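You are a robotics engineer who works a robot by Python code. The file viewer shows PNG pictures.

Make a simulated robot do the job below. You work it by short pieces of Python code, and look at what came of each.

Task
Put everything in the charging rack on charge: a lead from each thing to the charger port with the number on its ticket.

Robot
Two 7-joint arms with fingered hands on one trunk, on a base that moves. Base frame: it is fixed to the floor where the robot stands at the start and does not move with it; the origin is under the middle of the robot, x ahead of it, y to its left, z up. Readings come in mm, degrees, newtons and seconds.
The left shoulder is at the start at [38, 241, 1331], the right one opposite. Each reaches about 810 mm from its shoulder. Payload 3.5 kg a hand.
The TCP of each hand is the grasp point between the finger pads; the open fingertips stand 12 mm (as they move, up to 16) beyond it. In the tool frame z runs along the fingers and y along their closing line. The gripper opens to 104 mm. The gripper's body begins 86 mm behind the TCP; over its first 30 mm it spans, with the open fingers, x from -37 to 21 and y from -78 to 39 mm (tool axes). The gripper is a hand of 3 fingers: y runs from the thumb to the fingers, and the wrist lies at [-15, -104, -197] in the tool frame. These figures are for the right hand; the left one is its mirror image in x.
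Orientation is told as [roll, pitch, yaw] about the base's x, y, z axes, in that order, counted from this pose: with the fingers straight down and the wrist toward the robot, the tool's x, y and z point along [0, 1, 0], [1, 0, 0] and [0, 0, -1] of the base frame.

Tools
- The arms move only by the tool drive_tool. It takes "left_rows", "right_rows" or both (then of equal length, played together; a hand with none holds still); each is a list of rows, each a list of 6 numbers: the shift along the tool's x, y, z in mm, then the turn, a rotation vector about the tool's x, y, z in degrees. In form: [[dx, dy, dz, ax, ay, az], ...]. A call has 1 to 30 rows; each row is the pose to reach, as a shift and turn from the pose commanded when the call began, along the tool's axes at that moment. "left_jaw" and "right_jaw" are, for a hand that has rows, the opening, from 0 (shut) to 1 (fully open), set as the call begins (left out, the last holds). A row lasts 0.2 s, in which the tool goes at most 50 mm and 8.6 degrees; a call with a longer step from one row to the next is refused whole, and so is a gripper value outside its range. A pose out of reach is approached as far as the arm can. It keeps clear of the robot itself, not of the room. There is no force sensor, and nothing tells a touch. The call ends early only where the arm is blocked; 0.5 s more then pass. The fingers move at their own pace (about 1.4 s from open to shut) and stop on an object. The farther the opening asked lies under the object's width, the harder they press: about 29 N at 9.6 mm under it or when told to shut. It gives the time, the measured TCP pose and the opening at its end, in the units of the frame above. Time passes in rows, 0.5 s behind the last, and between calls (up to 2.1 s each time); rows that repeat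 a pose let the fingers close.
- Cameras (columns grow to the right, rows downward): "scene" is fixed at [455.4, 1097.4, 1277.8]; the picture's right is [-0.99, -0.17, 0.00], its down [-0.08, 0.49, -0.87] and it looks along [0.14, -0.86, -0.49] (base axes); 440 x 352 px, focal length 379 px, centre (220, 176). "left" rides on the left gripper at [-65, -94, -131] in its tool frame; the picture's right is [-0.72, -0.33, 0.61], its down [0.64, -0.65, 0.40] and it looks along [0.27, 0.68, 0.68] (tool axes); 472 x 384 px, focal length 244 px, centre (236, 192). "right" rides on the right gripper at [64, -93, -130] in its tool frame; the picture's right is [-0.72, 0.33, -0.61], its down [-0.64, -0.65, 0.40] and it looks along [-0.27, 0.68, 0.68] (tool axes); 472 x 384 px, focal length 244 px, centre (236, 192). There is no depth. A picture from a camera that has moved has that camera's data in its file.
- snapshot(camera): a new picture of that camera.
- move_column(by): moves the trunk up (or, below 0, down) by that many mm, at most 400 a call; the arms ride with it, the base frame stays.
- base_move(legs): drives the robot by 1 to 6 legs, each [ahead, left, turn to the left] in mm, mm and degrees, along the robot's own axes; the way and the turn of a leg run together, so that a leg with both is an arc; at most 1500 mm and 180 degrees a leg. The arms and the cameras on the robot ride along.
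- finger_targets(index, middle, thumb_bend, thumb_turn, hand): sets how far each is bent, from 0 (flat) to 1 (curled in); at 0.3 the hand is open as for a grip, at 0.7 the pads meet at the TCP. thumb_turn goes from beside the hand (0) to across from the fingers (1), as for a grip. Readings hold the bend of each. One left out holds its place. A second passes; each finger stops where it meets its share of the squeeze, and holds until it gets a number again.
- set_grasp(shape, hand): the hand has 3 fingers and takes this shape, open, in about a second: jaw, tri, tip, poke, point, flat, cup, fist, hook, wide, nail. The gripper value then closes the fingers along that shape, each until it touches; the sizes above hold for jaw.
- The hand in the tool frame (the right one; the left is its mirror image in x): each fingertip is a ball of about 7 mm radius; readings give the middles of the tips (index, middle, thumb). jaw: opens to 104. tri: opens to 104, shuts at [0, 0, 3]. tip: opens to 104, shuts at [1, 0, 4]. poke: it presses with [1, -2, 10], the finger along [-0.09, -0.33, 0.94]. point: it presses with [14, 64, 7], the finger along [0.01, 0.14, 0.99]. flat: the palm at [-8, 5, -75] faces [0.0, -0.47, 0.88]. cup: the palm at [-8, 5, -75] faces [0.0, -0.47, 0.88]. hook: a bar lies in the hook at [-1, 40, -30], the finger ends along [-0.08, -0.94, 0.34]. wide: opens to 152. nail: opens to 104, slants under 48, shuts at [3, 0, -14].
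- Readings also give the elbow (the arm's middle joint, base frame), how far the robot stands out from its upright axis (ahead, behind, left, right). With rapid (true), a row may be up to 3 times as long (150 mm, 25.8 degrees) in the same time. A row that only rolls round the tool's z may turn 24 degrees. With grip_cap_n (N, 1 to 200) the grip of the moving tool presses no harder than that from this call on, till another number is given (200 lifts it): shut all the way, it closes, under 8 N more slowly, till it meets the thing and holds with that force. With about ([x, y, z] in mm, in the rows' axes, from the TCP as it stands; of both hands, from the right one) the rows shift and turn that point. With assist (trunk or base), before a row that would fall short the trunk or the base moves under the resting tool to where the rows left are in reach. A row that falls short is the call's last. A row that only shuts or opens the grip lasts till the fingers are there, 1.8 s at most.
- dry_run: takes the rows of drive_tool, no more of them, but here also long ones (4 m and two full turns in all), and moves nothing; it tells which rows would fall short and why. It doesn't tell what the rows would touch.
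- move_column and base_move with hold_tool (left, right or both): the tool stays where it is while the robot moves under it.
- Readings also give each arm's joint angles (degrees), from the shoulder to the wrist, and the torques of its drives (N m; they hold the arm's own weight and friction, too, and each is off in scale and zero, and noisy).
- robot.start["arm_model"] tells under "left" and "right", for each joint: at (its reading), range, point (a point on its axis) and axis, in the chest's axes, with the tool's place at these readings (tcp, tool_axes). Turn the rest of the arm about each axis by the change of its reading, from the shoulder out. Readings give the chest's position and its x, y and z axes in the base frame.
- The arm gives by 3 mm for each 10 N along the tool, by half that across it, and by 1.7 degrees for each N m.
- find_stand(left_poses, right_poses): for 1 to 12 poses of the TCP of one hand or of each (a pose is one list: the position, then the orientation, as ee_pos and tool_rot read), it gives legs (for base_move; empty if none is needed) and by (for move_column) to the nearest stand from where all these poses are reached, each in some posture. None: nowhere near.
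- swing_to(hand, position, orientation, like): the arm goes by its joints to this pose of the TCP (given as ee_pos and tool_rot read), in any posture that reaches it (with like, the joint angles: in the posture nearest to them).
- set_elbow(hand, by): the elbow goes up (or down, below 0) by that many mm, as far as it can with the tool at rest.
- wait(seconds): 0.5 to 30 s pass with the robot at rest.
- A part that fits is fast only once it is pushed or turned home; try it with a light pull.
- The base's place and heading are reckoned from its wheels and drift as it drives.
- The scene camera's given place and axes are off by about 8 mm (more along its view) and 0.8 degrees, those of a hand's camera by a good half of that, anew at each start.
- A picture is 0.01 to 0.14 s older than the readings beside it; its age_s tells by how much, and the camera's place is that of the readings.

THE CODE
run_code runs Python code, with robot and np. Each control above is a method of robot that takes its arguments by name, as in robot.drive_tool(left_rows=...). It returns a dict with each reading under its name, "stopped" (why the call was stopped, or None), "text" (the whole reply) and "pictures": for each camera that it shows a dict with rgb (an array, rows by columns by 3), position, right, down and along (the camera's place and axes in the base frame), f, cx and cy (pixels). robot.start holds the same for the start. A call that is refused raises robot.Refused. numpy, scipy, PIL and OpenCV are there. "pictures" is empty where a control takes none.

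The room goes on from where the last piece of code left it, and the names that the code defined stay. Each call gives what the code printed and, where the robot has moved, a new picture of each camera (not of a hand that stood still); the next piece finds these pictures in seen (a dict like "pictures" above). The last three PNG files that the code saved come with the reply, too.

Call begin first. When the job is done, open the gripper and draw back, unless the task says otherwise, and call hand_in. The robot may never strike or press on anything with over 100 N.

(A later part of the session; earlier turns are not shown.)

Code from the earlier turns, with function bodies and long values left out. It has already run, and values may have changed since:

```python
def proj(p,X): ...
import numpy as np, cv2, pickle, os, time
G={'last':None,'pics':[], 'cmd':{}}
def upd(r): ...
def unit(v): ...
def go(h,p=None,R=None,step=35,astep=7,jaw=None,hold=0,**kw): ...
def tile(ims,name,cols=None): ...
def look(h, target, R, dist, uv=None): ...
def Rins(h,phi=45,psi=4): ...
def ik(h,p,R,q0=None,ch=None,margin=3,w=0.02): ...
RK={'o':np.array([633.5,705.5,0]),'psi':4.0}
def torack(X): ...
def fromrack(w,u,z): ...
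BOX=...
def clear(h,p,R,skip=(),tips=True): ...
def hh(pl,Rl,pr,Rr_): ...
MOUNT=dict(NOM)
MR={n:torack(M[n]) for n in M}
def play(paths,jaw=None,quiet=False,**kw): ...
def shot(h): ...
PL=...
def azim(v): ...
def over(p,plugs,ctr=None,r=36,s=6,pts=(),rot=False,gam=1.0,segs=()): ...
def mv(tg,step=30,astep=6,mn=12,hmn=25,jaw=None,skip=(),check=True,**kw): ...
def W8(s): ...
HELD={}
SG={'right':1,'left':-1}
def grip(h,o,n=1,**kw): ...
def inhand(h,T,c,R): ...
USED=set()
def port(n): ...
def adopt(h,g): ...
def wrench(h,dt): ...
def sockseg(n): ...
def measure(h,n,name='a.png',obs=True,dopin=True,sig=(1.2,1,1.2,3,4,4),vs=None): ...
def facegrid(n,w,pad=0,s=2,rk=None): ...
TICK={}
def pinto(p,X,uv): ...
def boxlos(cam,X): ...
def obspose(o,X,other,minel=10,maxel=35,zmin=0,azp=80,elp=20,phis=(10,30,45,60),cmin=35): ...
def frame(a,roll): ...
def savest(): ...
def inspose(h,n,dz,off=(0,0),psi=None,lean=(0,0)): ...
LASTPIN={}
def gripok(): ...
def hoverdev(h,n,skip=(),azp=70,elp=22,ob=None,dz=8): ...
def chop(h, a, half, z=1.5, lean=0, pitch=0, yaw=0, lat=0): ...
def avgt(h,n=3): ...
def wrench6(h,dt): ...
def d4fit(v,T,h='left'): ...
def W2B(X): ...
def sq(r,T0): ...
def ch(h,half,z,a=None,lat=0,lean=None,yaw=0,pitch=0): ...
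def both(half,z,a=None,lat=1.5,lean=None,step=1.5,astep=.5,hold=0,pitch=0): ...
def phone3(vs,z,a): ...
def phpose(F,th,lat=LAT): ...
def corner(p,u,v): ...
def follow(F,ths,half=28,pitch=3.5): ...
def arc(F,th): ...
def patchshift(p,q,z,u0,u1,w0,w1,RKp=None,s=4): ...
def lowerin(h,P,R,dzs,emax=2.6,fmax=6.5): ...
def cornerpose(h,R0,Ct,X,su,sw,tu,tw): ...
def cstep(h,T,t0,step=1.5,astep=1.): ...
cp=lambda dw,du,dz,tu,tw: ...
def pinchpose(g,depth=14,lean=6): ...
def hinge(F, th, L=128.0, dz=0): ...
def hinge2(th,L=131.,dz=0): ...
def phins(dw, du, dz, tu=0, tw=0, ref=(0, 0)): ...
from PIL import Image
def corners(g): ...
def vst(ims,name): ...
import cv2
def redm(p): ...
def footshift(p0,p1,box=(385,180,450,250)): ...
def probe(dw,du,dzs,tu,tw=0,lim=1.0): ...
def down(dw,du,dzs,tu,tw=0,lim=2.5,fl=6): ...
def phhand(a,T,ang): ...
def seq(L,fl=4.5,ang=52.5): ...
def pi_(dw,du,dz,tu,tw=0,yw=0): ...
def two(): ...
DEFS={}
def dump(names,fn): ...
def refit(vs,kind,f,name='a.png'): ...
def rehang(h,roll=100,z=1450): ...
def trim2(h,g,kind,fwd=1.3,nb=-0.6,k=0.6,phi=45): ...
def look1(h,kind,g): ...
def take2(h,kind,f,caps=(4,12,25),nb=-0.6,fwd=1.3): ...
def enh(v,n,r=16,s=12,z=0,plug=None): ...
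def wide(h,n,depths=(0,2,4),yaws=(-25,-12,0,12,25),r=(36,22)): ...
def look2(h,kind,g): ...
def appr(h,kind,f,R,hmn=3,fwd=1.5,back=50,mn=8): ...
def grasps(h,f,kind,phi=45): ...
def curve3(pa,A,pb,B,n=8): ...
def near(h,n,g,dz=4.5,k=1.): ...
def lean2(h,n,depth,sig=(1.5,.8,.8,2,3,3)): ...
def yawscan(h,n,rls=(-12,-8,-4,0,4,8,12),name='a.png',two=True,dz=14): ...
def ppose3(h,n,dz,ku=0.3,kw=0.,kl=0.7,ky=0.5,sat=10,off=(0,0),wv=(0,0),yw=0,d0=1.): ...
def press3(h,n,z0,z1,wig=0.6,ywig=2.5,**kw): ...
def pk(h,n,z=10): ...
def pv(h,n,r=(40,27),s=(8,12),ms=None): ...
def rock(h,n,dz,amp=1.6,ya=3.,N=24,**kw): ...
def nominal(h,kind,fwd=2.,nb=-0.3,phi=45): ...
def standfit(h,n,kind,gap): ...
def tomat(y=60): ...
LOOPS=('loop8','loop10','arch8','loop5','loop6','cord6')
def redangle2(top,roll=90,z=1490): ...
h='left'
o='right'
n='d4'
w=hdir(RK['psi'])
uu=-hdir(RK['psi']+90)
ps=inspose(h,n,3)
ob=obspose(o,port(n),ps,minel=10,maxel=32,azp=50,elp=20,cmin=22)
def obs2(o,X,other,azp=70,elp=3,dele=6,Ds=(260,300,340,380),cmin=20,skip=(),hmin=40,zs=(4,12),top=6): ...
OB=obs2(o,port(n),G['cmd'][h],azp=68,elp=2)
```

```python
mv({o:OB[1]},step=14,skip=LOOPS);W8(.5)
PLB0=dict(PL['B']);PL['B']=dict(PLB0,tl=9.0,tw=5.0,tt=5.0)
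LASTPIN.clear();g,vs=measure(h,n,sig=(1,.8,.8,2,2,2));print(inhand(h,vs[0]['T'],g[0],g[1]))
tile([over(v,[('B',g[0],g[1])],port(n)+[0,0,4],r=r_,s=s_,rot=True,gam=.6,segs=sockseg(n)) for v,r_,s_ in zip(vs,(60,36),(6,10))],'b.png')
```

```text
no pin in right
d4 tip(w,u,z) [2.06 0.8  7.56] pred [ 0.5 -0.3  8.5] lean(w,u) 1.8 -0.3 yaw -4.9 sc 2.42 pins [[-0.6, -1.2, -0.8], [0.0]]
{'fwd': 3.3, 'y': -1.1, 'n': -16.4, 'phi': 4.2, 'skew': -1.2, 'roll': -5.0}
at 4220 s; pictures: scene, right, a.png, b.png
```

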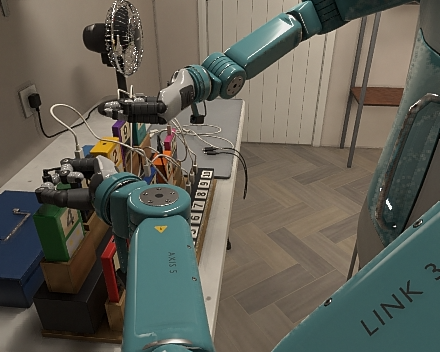

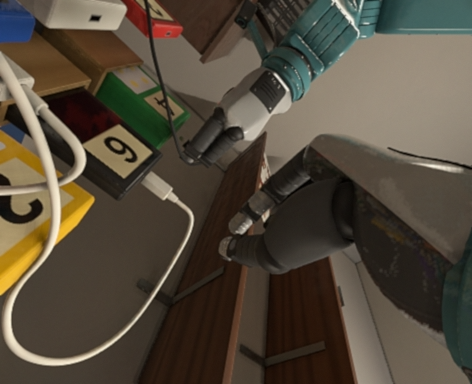

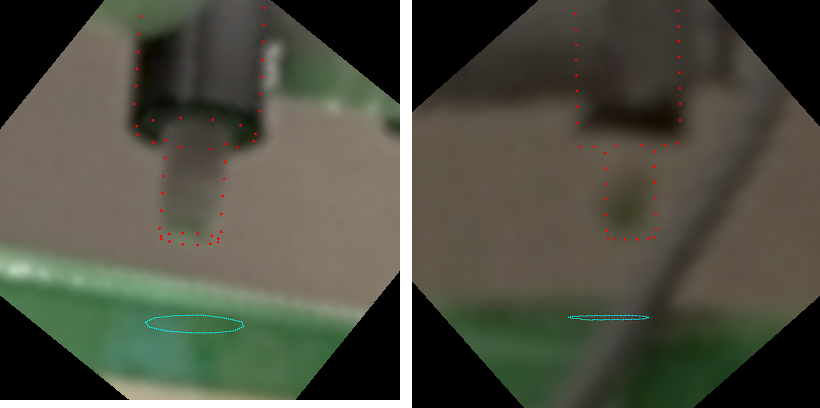

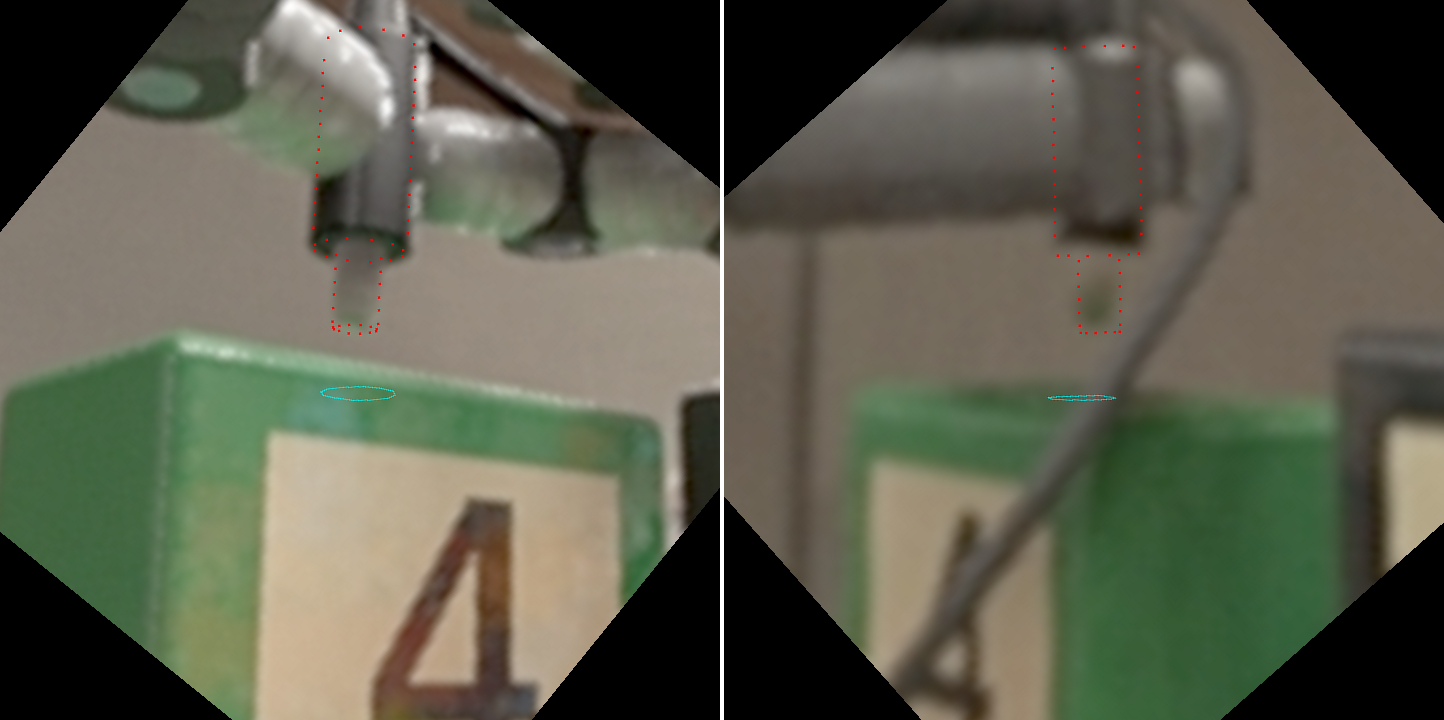

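```python
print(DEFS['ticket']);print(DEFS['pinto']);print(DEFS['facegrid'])
def boxsegs(n,Wd=62,Td=34,hz=40):
    w0,u0,z0=MR[n];S=[]
    C=[(w0-Td/2,u0-Wd/2),(w0-Td/2,u0+Wd/2),(w0+Td/2,u0+Wd/2),(w0+Td/2,u0-Wd/2)]
    for i,c_ in enumerate(C):
        S.append((fromrack(*c_,z0+6),fromrack(*c_,z0-hz)));S.append((fromrack(*c_,z0),fromrack(*C[(i+1)%4],z0)))
    return S
tile([over(v,[],port(n)+[0,0,-10],r=r_,s=s_,rot=True,gam=.6,segs=sockseg(n)+boxsegs(n)) for v,r_,s_ in zip(vs,(75,45),(6,10))],'b.png')
```

```text
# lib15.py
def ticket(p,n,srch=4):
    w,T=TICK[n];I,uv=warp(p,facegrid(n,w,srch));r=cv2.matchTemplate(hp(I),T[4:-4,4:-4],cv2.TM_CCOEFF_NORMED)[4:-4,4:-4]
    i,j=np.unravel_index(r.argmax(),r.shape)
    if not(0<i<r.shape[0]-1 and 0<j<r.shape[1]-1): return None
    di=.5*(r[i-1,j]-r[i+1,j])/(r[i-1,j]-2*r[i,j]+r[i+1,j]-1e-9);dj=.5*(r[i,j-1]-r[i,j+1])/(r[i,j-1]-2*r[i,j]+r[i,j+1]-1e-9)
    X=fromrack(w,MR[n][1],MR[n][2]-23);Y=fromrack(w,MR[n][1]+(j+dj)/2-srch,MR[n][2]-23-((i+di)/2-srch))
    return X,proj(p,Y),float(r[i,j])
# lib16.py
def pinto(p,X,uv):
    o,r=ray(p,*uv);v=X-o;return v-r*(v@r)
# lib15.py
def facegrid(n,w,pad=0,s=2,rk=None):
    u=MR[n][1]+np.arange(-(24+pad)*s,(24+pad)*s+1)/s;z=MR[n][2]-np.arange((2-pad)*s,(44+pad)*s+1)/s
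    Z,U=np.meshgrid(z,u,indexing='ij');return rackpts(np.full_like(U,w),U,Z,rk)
at 4220 s; pictures: b.png
```

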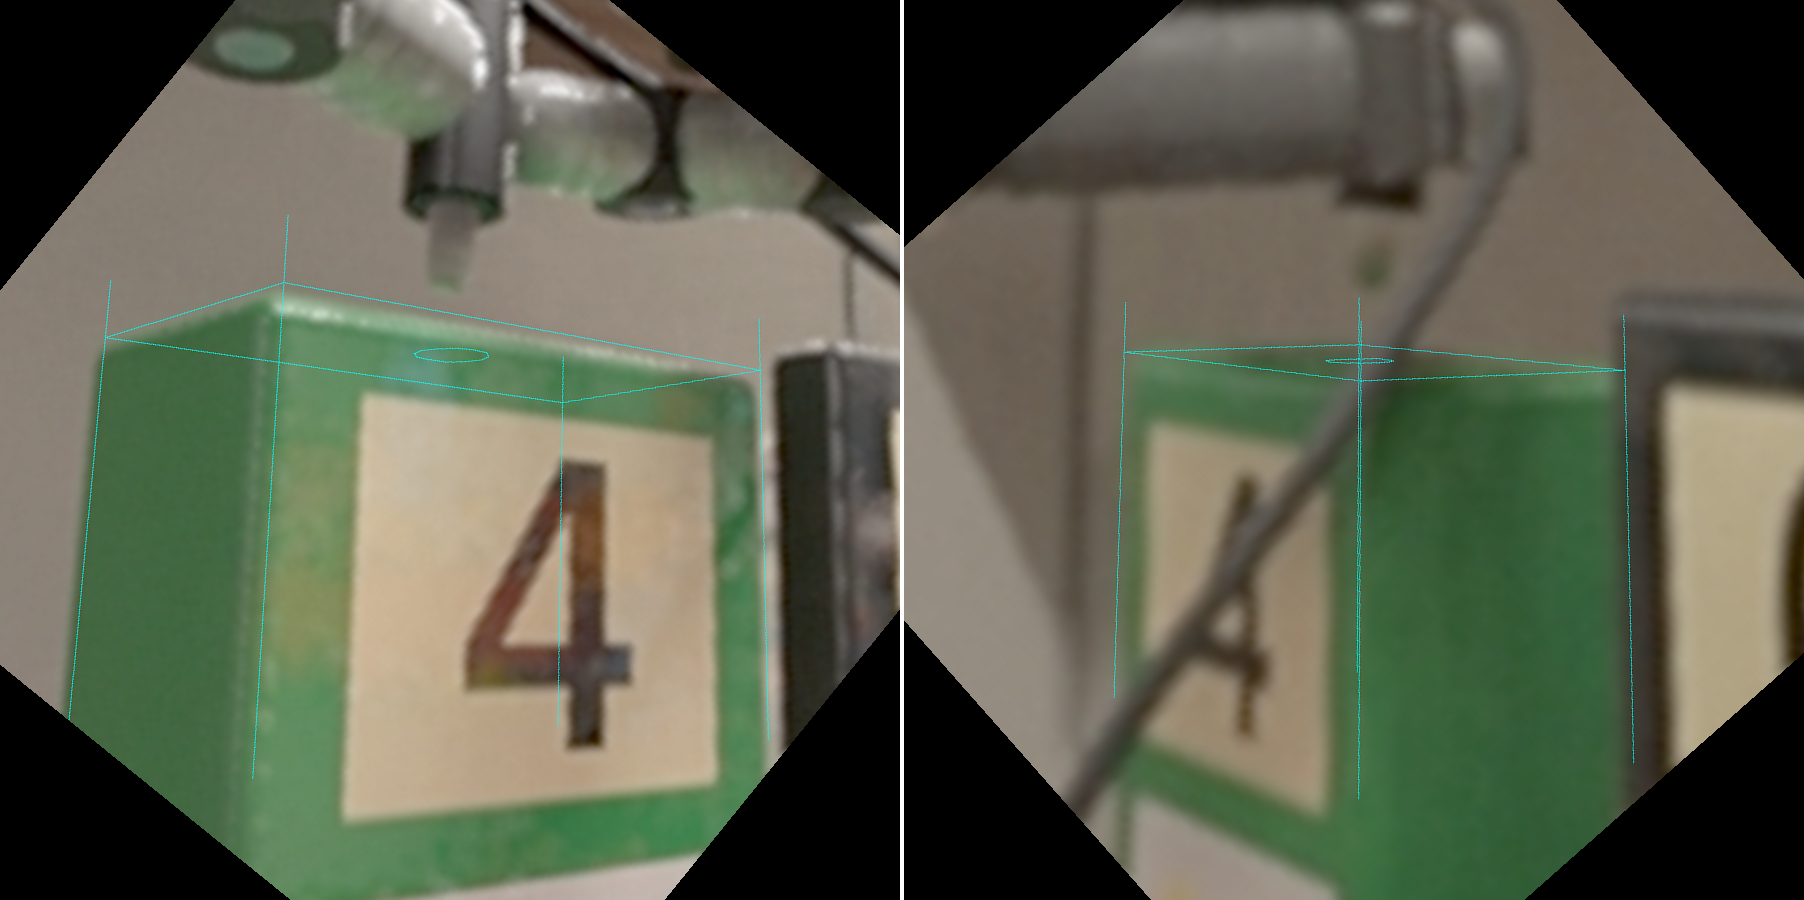

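```python
def maskpin(p,ref,n,srch=4,show=None):
    w_,_=TICK[n];Gd=facegrid(n,w_,srch+3)
    def wr(v):
        P=Gd.reshape(-1,3);D=P-v['position'];z=D@v['along'];U=(v['cx']+v['f']*(D@v['right'])/z-.5).reshape(Gd.shape[:2]).astype(np.float32);V=(v['cy']+v['f']*(D@v['down'])/z-.5).reshape(Gd.shape[:2]).astype(np.float32)
        return cv2.remap(np.asarray(v['rgb']).astype(np.float32),U,V,cv2.INTER_CUBIC)
    A,B=wr(ref),wr(p)
    if show: tile([Image.fromarray(np.clip(255*(np.clip(x,0,255)/255)**.6,0,255).astype('uint8')).resize((x.shape[1]*5,x.shape[0]*5),Image.BICUBIC) for x in (A,B)],show)
    return A,B
A_,B_=maskpin(vs[1],vs[0],n,show='b.png');print(TICK[n][0],A_.shape)
red=lambda I:(I[...,0]-I[...,1]*0.8)
for nm,I in (('L',A_),('R',B_)):
    for rows in ((32,42),(50,60),(88,98)):
        pr=red(I)[rows[0]:rows[1]].mean(0);d=np.gradient(cv2.GaussianBlur(pr[None].astype(np.float32),(0,0),1.5)[0])
        i=np.argmax(d[:45]);j=85+np.argmin(d[85:]);print(nm,rows,'left edge',i/2-31,'right',j/2-31)
    for cols in ((28,40),(85,97)):
        pr=red(I)[:,cols[0]:cols[1]].mean(1);d=np.gradient(cv2.GaussianBlur(pr[None].astype(np.float32),(0,0),1.5)[0])
        i=10+np.argmax(d[10:45]);j=85+np.argmin(d[85:]);print(nm,cols,'top',i/2-5,'bottom',j/2-5)
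```

```text
113.8751067693336 (113, 125, 3)
L (32, 42) left edge -22.5 right 22.5
L (50, 60) left edge -22.5 right 23.0
L (88, 98) left edge -22.5 right 23.0
L (28, 40) top 8.5 bottom 44.0
L (85, 97) top 8.5 bottom 44.0
R (32, 42) left edge -22.5 right 24.5
R (50, 60) left edge -21.5 right 24.5
R (88, 98) left edge -19.5 right 24.0
R (28, 40) top 8.0 bottom 43.0
R (85, 97) top 7.5 bottom 43.0
at 4220 s; pictures: b.png
```

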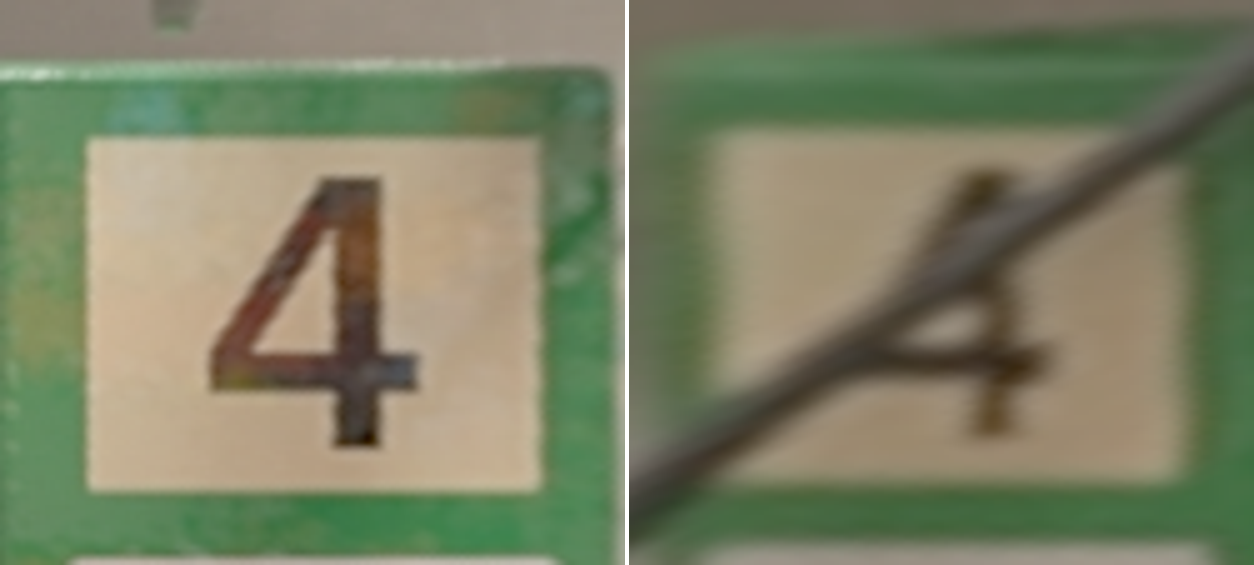

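```python
w_=TICK[n][0];X=fromrack(w_,MR[n][1],MR[n][2]-23);Yy=fromrack(w_,MR[n][1]+0.9,MR[n][2]-23+0.9)
sh=pinto(vs[1],X,proj(vs[1],Yy));print(sh);LASTPIN[('right',n)]=sh
g,vs=measure(h,n,name=None,sig=(1,.8,.8,2,2,2));adopt(h,g)
go(h,*inspose(h,n,3.5),step=2);W8(.5)
g,vs=measure(h,n,sig=(1,.8,.8,2,2,2));print(inhand(h,vs[0]['T'],g[0],g[1]),G['last'][h+'_fingertips'][0::2])
```

```text
[-0.41  0.01 -0.78]
no pin in right
d4 tip(w,u,z) [1.74 0.53 7.39] pred [ 0.5 -0.3  8.5] lean(w,u) 1.6 -0.5 yaw -4.9 sc 2.47 pins [[-0.6, -1.2, -0.8], [-0.4, 0.0, -0.8]]
no pin in right
d4 tip(w,u,z) [-0.18 -0.73  3.67] pred [-0.3 -0.1  3.4] lean(w,u) -0.9 -1.3 yaw -4.9 sc 2.61 pins [[-0.3, -0.6, -0.4], [-0.4, 0.0, -0.8]]
{'fwd': 3.5, 'y': -1.5, 'n': -16.0, 'phi': 3.2, 'skew': -2.6, 'roll': -5.0} [[-5.1, 8.0, -12.8], [-2.9, -12.1, -15.8]]
at 4221 s; pictures: scene, left, a.png
```

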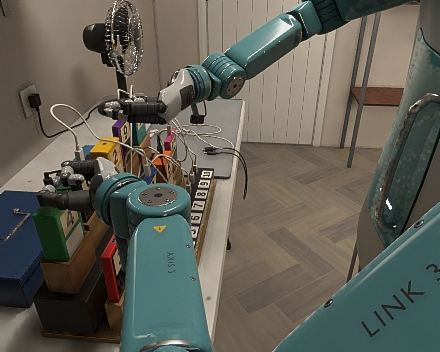

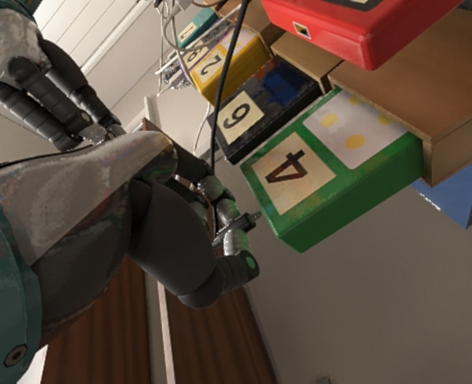

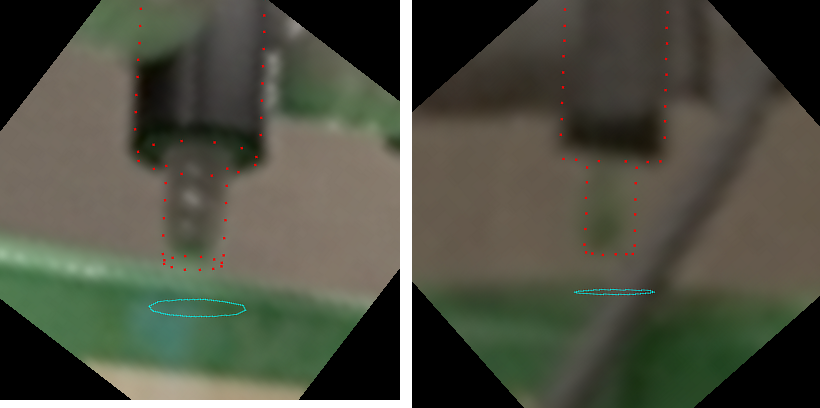

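```python
adopt(h,g)
kwB=dict(ku=0.,kl=0.,ky=0.,sat=9,d0=2.)
press3(h,n,1.5,-5,ywig=0,wig=0.7,**kwB)
g=standfit(h,n,'B',4.5)
```

```text
dz -5 err [-1.5  1.  -0.4] F [ 0. -0.  3.] [[-5.1, 8.0, -12.8], [-2.2, -11.9, -15.6]]
no pin in right
ctr [ 0.5  0.5 17.6] gap 5.3 lean(w,u) -0.0 -0.7 2.32 {'fwd': 2.4, 'y': -1.2, 'n': -13.9, 'phi': 3.3, 'skew': -3.1, 'roll': -0.0}
at 4225 s; pictures: scene, left, a.png
```

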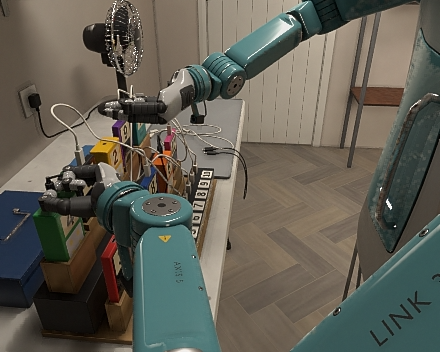

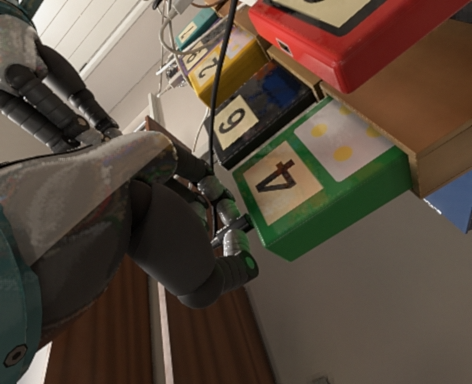

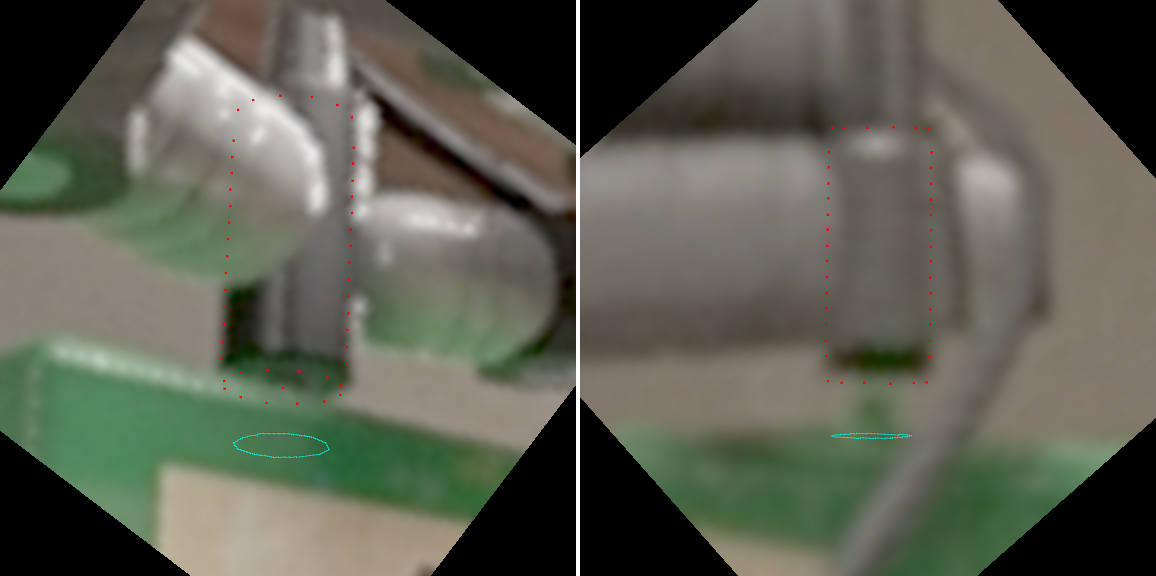

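```python
kwB=dict(ku=0.,kl=0.,ky=0.,sat=9,d0=2.,off=(1.0,0))
press3(h,n,-5,-9,ywig=0,wig=0.5,**kwB)
g=standfit(h,n,'B',4)
```

```text
dz -9 err [ 0.5 -0.1  2. ] F [ 1. -1.  7.] [[-5.1, 8.0, -12.8], [-2.2, -11.9, -15.6]]
no pin in right
ctr [ 0.8  0.7 16.3] gap 4.0 lean(w,u) 0.8 0.3 2.05 {'fwd': 1.8, 'y': -2.4, 'n': -15.8, 'phi': 3.9, 'skew': -2.4, 'roll': 0.1}
at 4228 s; pictures: scene, a.png
```

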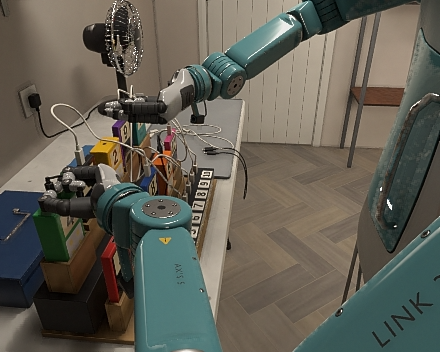

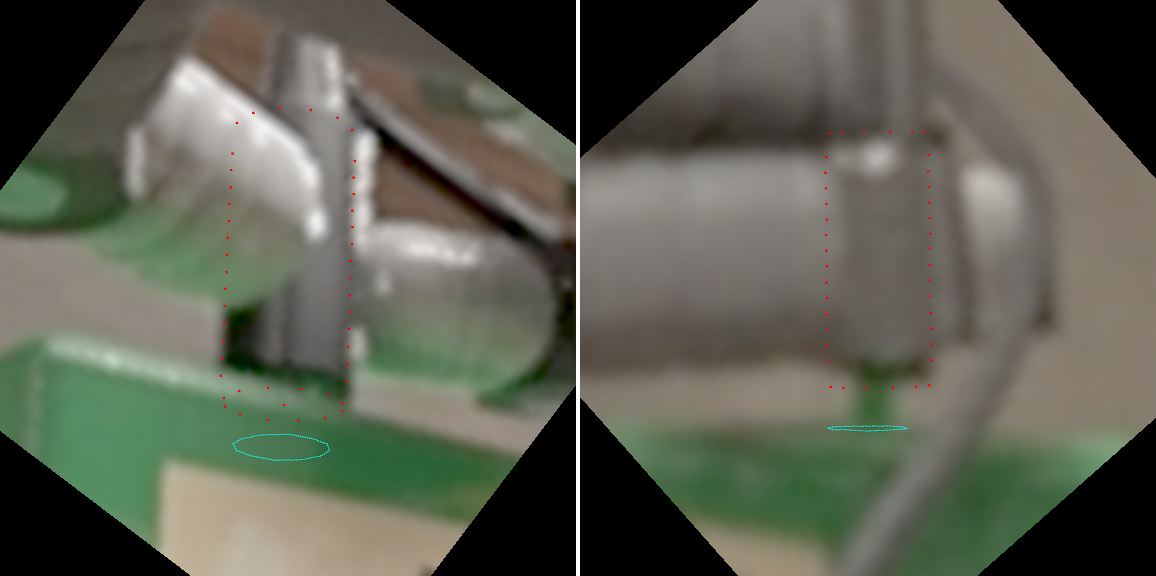

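```python
kwB=dict(ku=0.,kl=0.,ky=0.,sat=9,d0=2.,off=(0.8,0.2))
rock(h,n,-10,amp=1.5,ya=3,N=16,**kwB)
g=standfit(h,n,'B',4)
```

```text
rock -10 err [0.5 0.  1.8] F [ 1. -1.  4.] [[-5.1, 8.0, -12.8], [-2.2, -11.9, -15.6]]
no pin in right
ctr [ 0.6  0.5 17.5] gap 5.2 lean(w,u) 1.9 0.9 1.87 {'fwd': -1.4, 'y': -2.6, 'n': -16.0, 'phi': 5.1, 'skew': -2.1, 'roll': -0.0}
at 4232 s; pictures: scene, a.png
```

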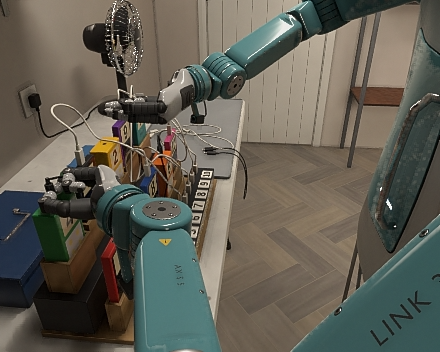

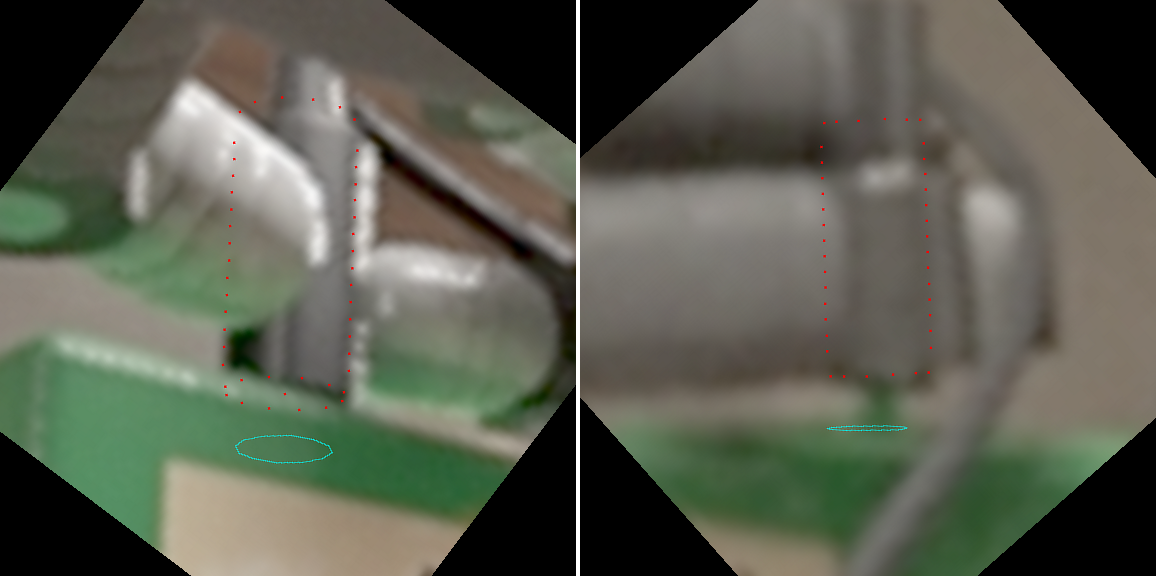

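```python
vs=pk(h,n)
tile([over(vs[0],[],port(n)+[0,0,20],r=130,s=3,rot=True,gam=.55),over(vs[1],[],port(n)+[0,0,0]-30*w,r=80,s=5,rot=True,gam=.55)],'a.png')
```

```text
at 4232 s; pictures: a.png
```

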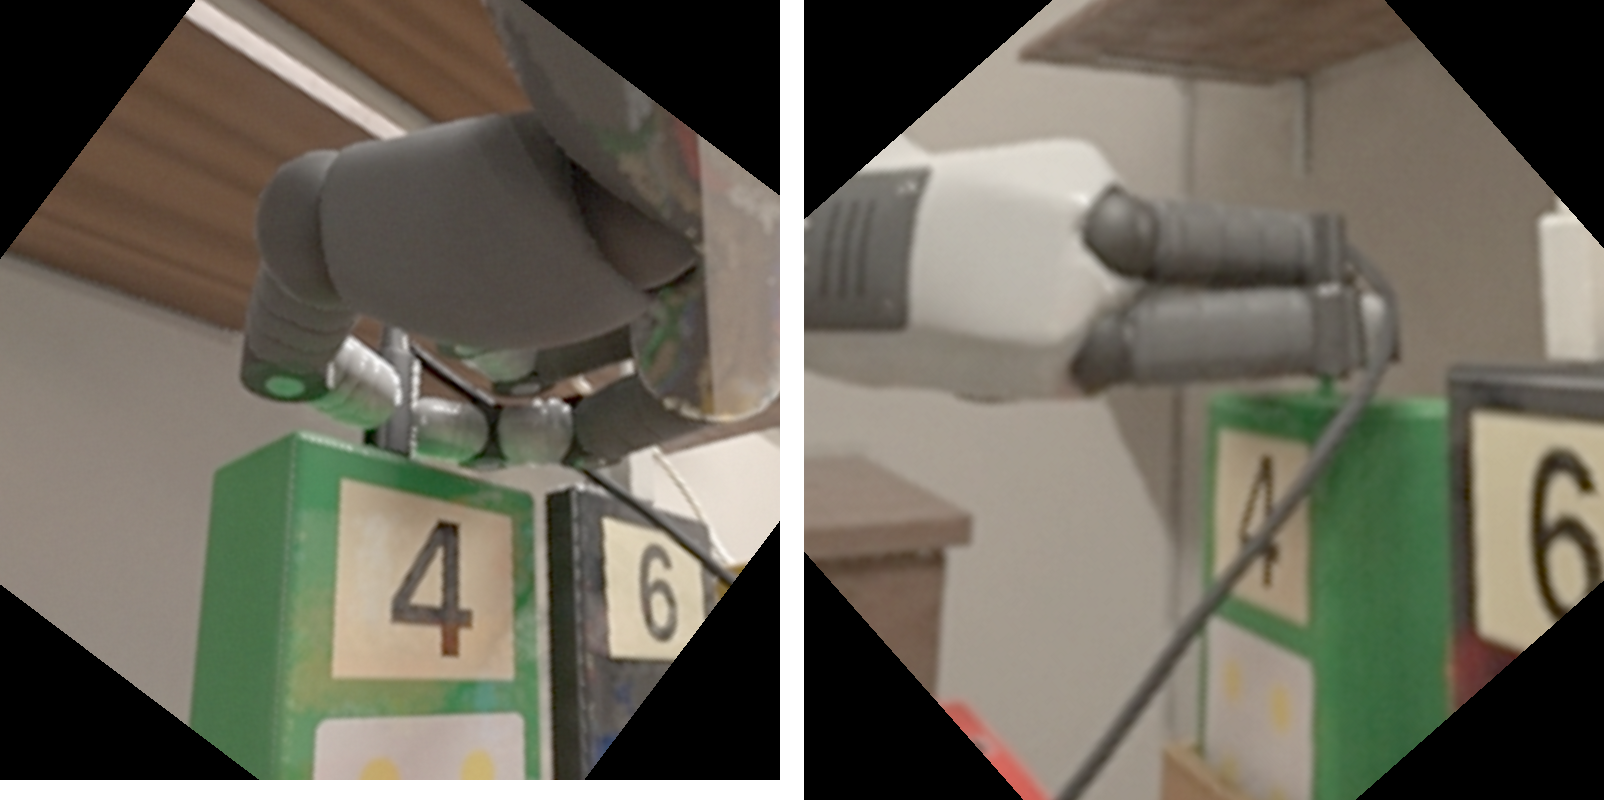

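```python
pm,Rm=G['meas'][h];p0,Rc=G['cmd'][h]
go(h,p0+[0,0,3.0],Rc,step=1)
grip(h,0.17,grip_cap_n=11)
v1=pk(h,n)
p0,Rc=G['cmd'][h];go(h,p0+[0,0,5.0]+1.6*w,Rc,step=1.5);W8(.5)
g=standfit(h,n,'B',4.3);print(G['last'][h+'_fingertips'][0::2])
tile([over(v,[],port(n)+[0,0,14],r=r_,s=s_,rot=True,gam=.5,segs=sockseg(n)) for v,r_,s_ in zip(v1,(36,24),(8,12))],'b.png')
```

```text
no pin in right
ctr [ 0.8  1.  16.9] gap 4.6 lean(w,u) 1.4 -0.4 2.81 {'fwd': 4.9, 'y': -1.6, 'n': -17.3, 'phi': 4.5, 'skew': -3.3, 'roll': -0.2}
[[-2.8, 15.9, -12.4], [-2.8, -16.7, -14.4]]
at 4235 s; pictures: scene, left, a.png, b.png
```

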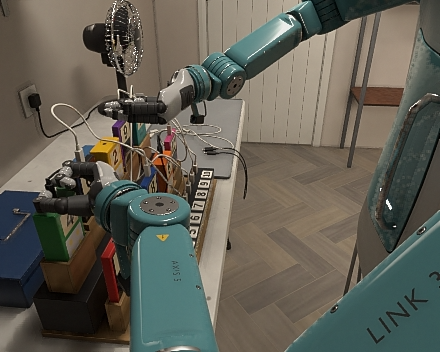

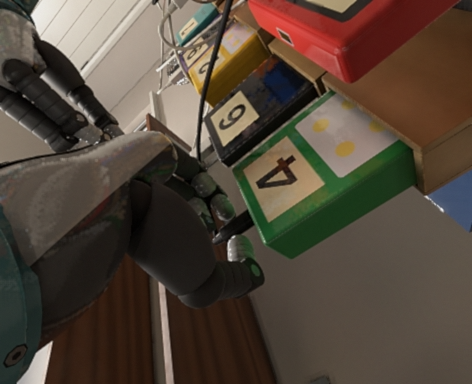

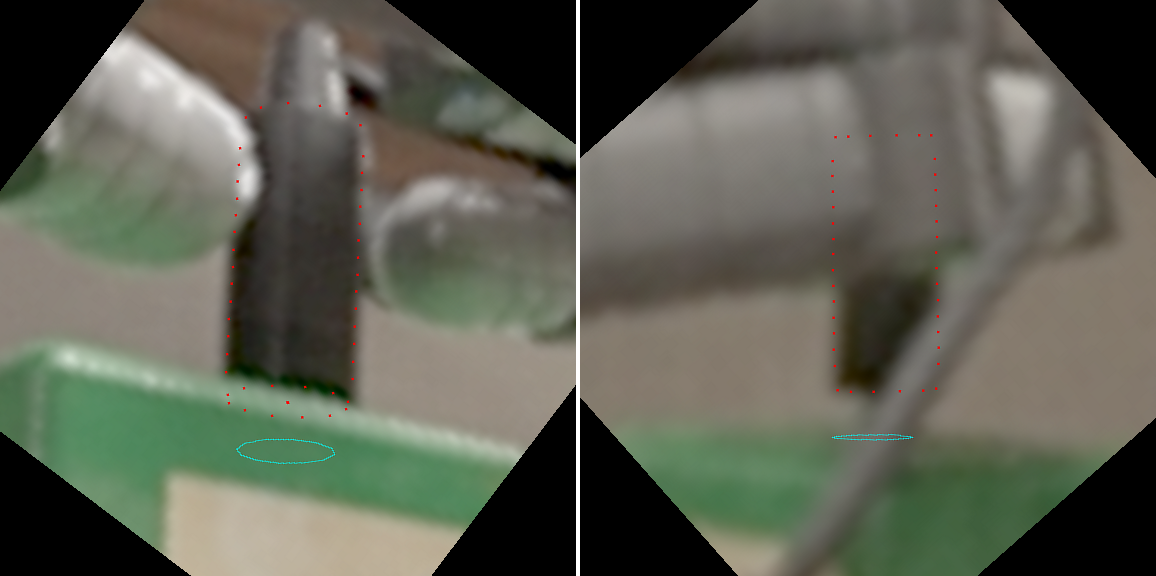

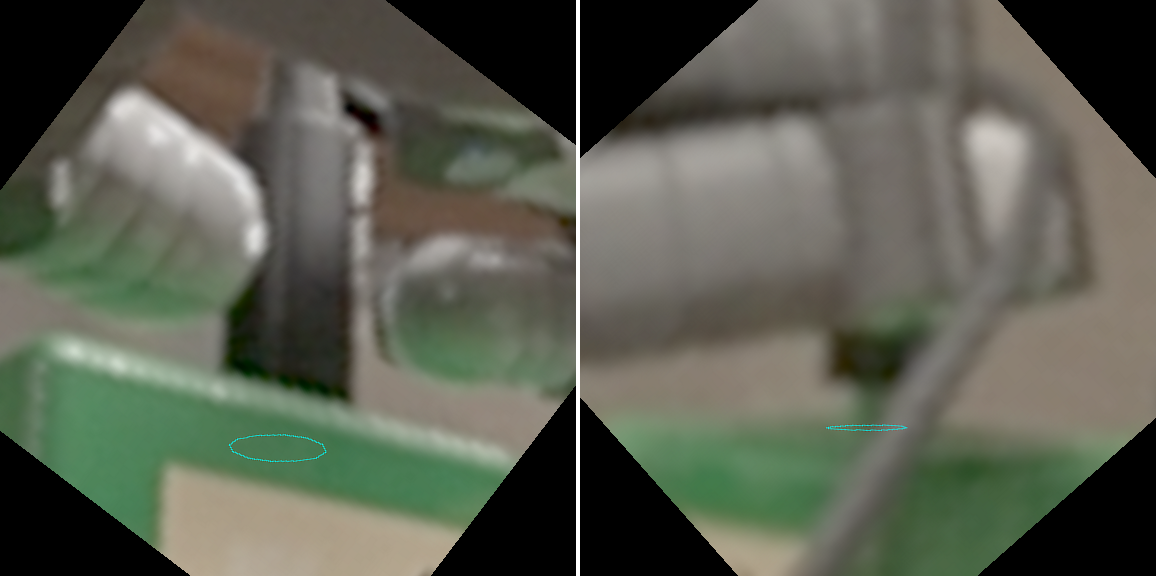

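```python
p0,Rc=G['cmd'][h];go(h,p0+[0,0,2.5]+0.3*w,Rc,step=1.5)
for cap in (6,14,24): grip(h,0.0,grip_cap_n=cap)
print(G['last'][h+'_fingertips'][0::2])
adopt(h,(port(n)+[0,0,PL['B']['L']/2+4.6],frame(np.array([0,0,-1.]),0)))
p0,Rc=G['cmd'][h];t0=np.array(G['last'][h+'_joint torques'])
def bpress(d0,d1,wig=0.6,kw=0.,ku=0.):
    path=[];N=max(6,int((d1-d0)/0.5));P=lambda d:p0+[0,0,-d]+SG[h]*uu*ku*d+w*kw*d
    for k in range(1,N+1):
        d=d0+(d1-d0)*k/N;path.append((P(d)+wig*(w*np.cos(k*np.pi/3)+uu*np.sin(k*np.pi/3)),Rc))
    r=play({h:path+[(P(d1),Rc)]});print(d1,'err',(G['meas'][h][0]-G['cmd'][h][0]).round(1),'F',wrench(h,np.array(r[h+'_joint torques'])-t0).round(0),r[h+'_fingertips'][0::2])
bpress(0,7)
g=standfit(h,n,'B',3.5)
```

```text
[[-3.7, 7.2, -14.3], [-1.7, -12.0, -16.1]]
7 err [-0.8 -1.   4.2] F [ 0. -1.  9.] [[-3.7, 7.2, -14.3], [-1.8, -11.0, -16.8]]
no pin in right
ctr [ 0.2  1.4 16.1] gap 3.8 lean(w,u) 3.1 -0.8 2.3 {'fwd': 5.7, 'y': -2.6, 'n': -17.7, 'phi': 6.1, 'skew': -3.8, 'roll': -0.1}
at 4241 s; pictures: scene, left, a.png
```

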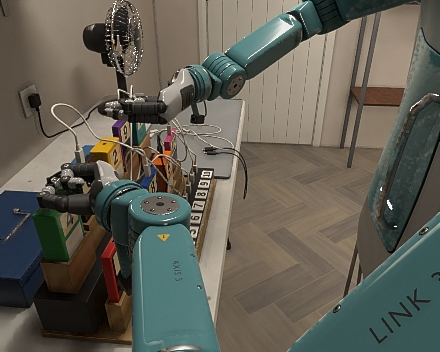

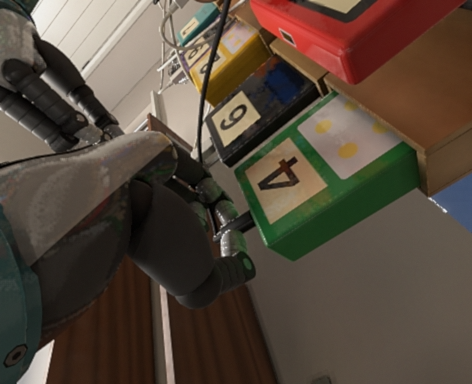

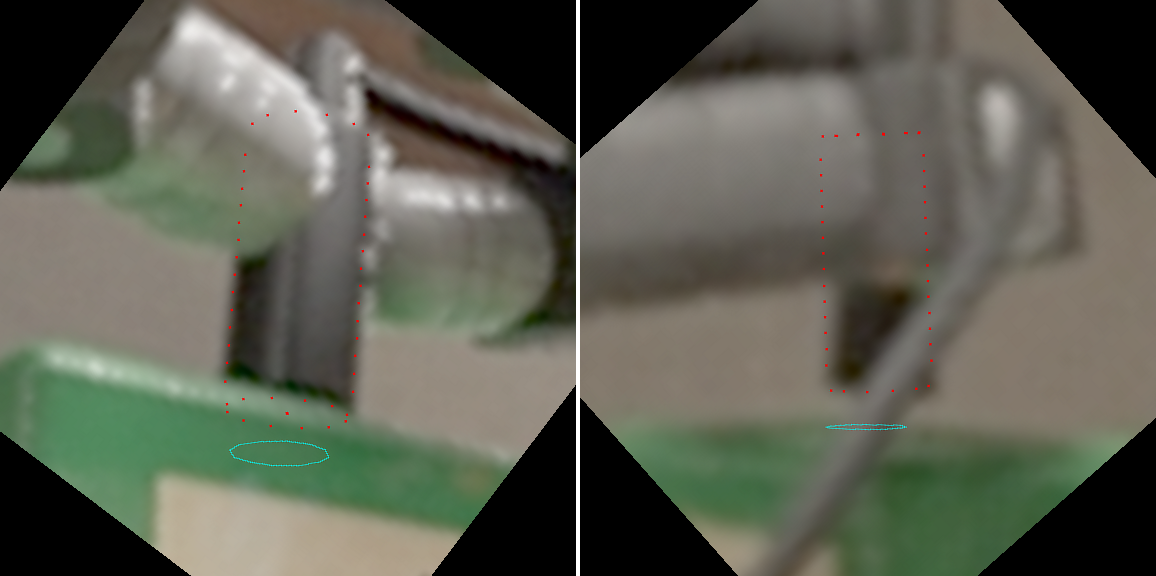

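```python
bpress(7,12,kw=0.16,ku=0.12)
g=standfit(h,n,'B',2.5)
```

```text
12 err [-0.8 -1.1  5.2] F [-1. -1. 12.] [[-3.7, 7.2, -14.3], [-1.8, -11.0, -16.8]]
no pin in right
ctr [ 0.4  0.7 16.2] gap 3.9 lean(w,u) 1.2 1.2 2.01 {'fwd': 2.4, 'y': -2.3, 'n': -18.1, 'phi': 4.1, 'skew': -2.0, 'roll': 0.0}
at 4244 s; pictures: scene, left, a.png
```

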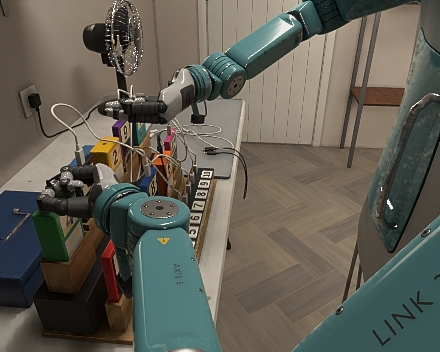

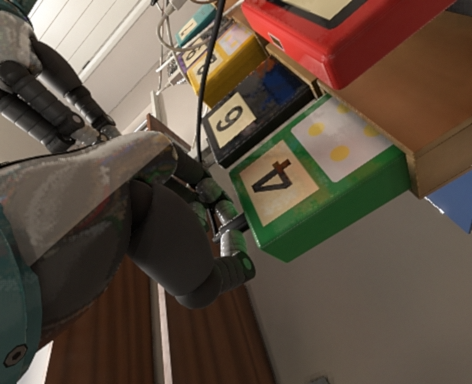

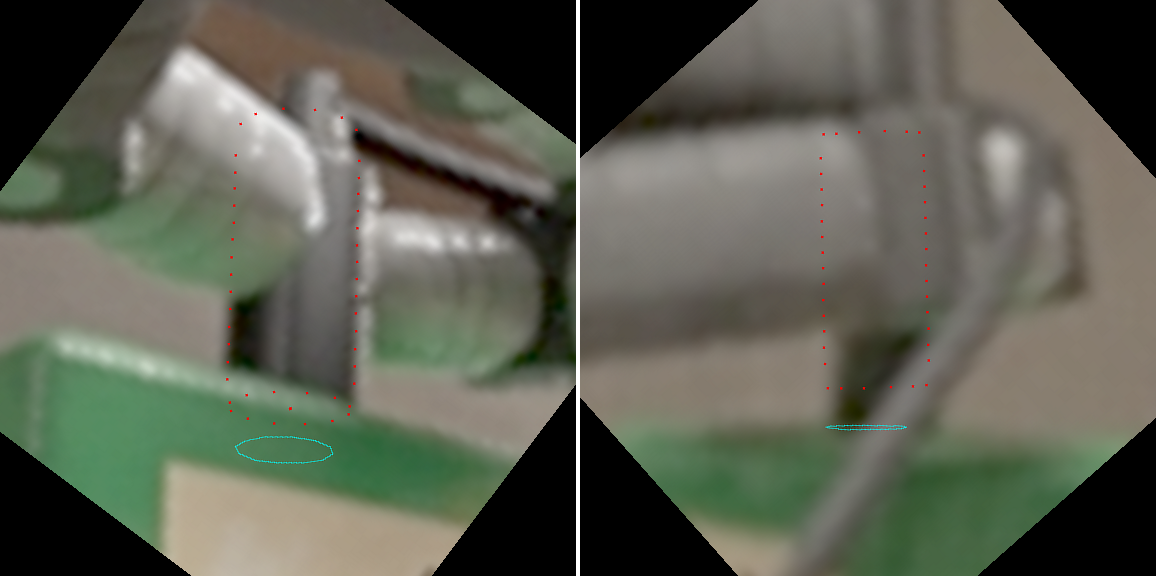

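```python
bpress(12,14.5,kw=0.16,ku=0.12,wig=0.4)
go(h,p0+[0,0,-5.5]+0.7*w,Rc,step=1.5);print('unloaded',(G['meas'][h][0]-G['cmd'][h][0]).round(1))
grip(h,0.2,grip_cap_n=200);G['contact'][h]=False;HELD.pop(h,None);USED.add(n);savest()
p1=G['cmd'][h][0];mv({h:[(p1-25*w+[0,0,1],None),(p1-60*w+[0,0,12]-10*uu,None)]},step=6,check=False);W8(1)
vs=pk(h,n)
tile([over(vs[0],[],port(n)+[0,0,10],r=60,s=7,rot=True,gam=.55),over(vs[1],[],port(n)+[0,0,10],r=40,s=10,rot=True,gam=.55,segs=sockseg(n))],'a.png')
```

```text
14.5 err [-0.7 -2.3  6.6] F [-4. -1. 14.] [[-3.7, 7.2, -14.3], [-0.4, -10.7, -17.2]]
unloaded [-1.6 -0.1 -0.1]
at 4252 s; pictures: scene, left, a.png
```

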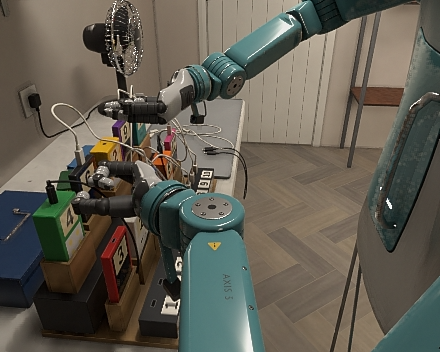

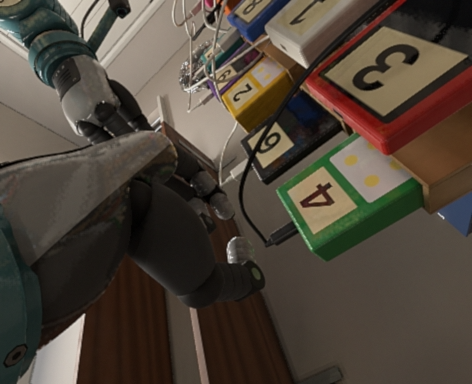

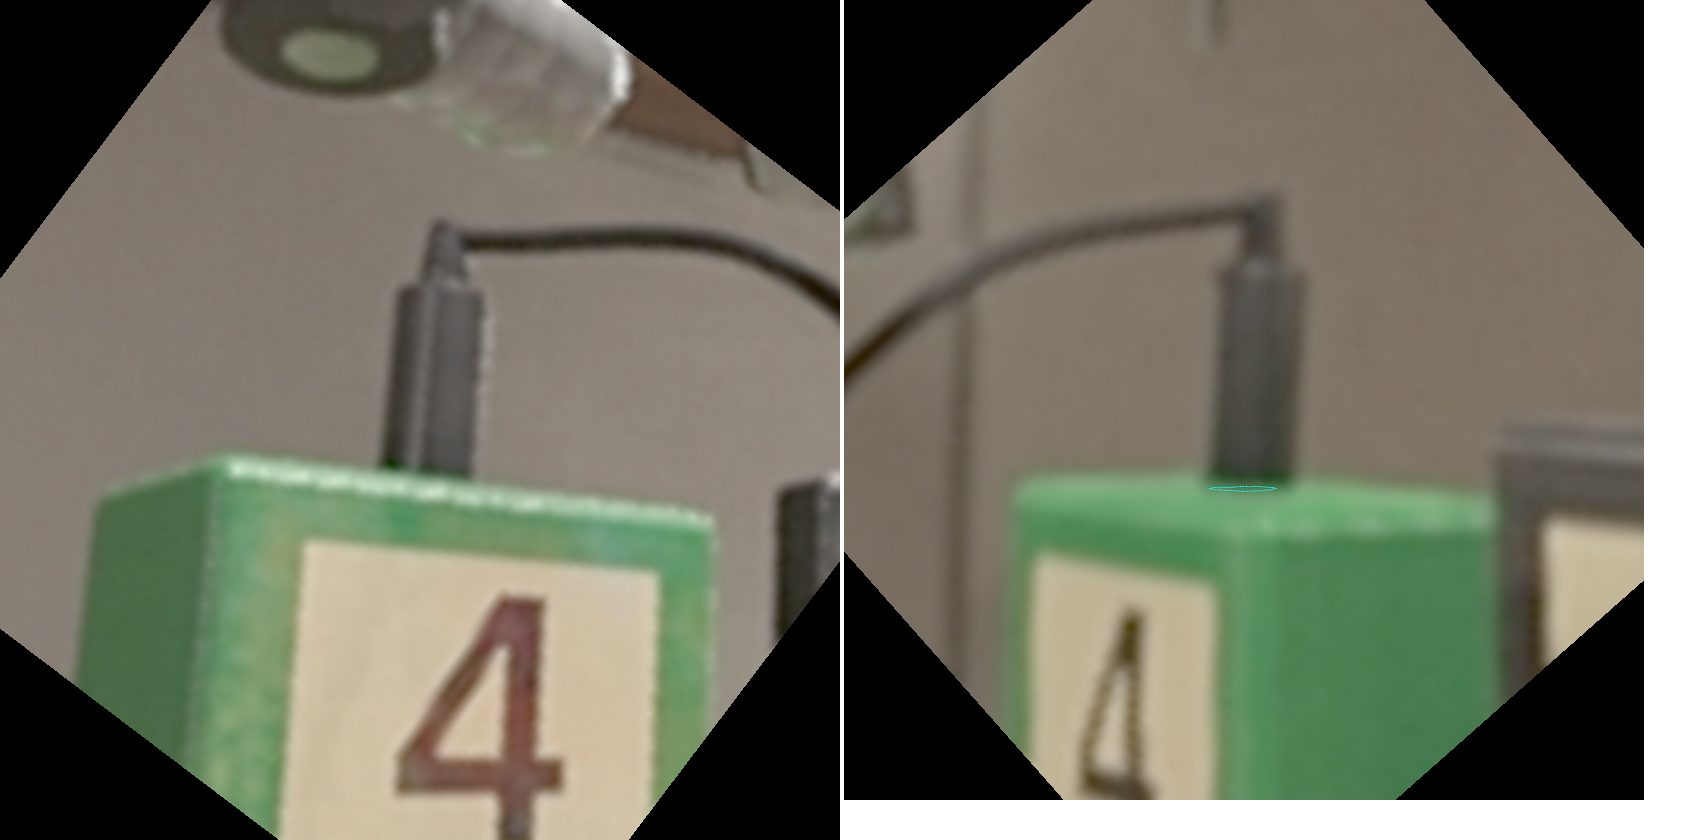

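```python
open('/workdir/notes.txt','a').write('\nd4-p4 done t=4252. Barrel: nail grip all the way: start at 11N to detent, open .17, raise 7mm, reclose 6/14/24, bpress to 12-14 (kw .16). obs2(azp=68,elp=2) to see under the fingers.\n')
BOX['d4plug']=([124,8,965],[138,22,1000])
pl0=G['cmd']['left'][0];pr0=G['cmd']['right'][0]
mv({'left':[(pl0-30*w+[0,0,25]-15*uu,None),(fromrack(-10,-60,1050),Rins('left',45,RK['psi']))],'right':[(pr0-40*w+[0,0,25],None),(fromrack(-20,190,1050),Rins('right',50,RK['psi']))]},step=14,skip=LOOPS)
upd(robot.set_grasp(shape='tip',hand='left'));grip('left',0.06)
a_=shot('left');b_=shot('right');tile([over(a_,[],fromrack(40,70,880),r=110,s=4,rot=True,gam=.6),over(b_,[],fromrack(40,70,880),r=110,s=4,rot=True,gam=.6)],'a.png')
```

```text
at 4258 s; pictures: scene, right, left, a.png
```

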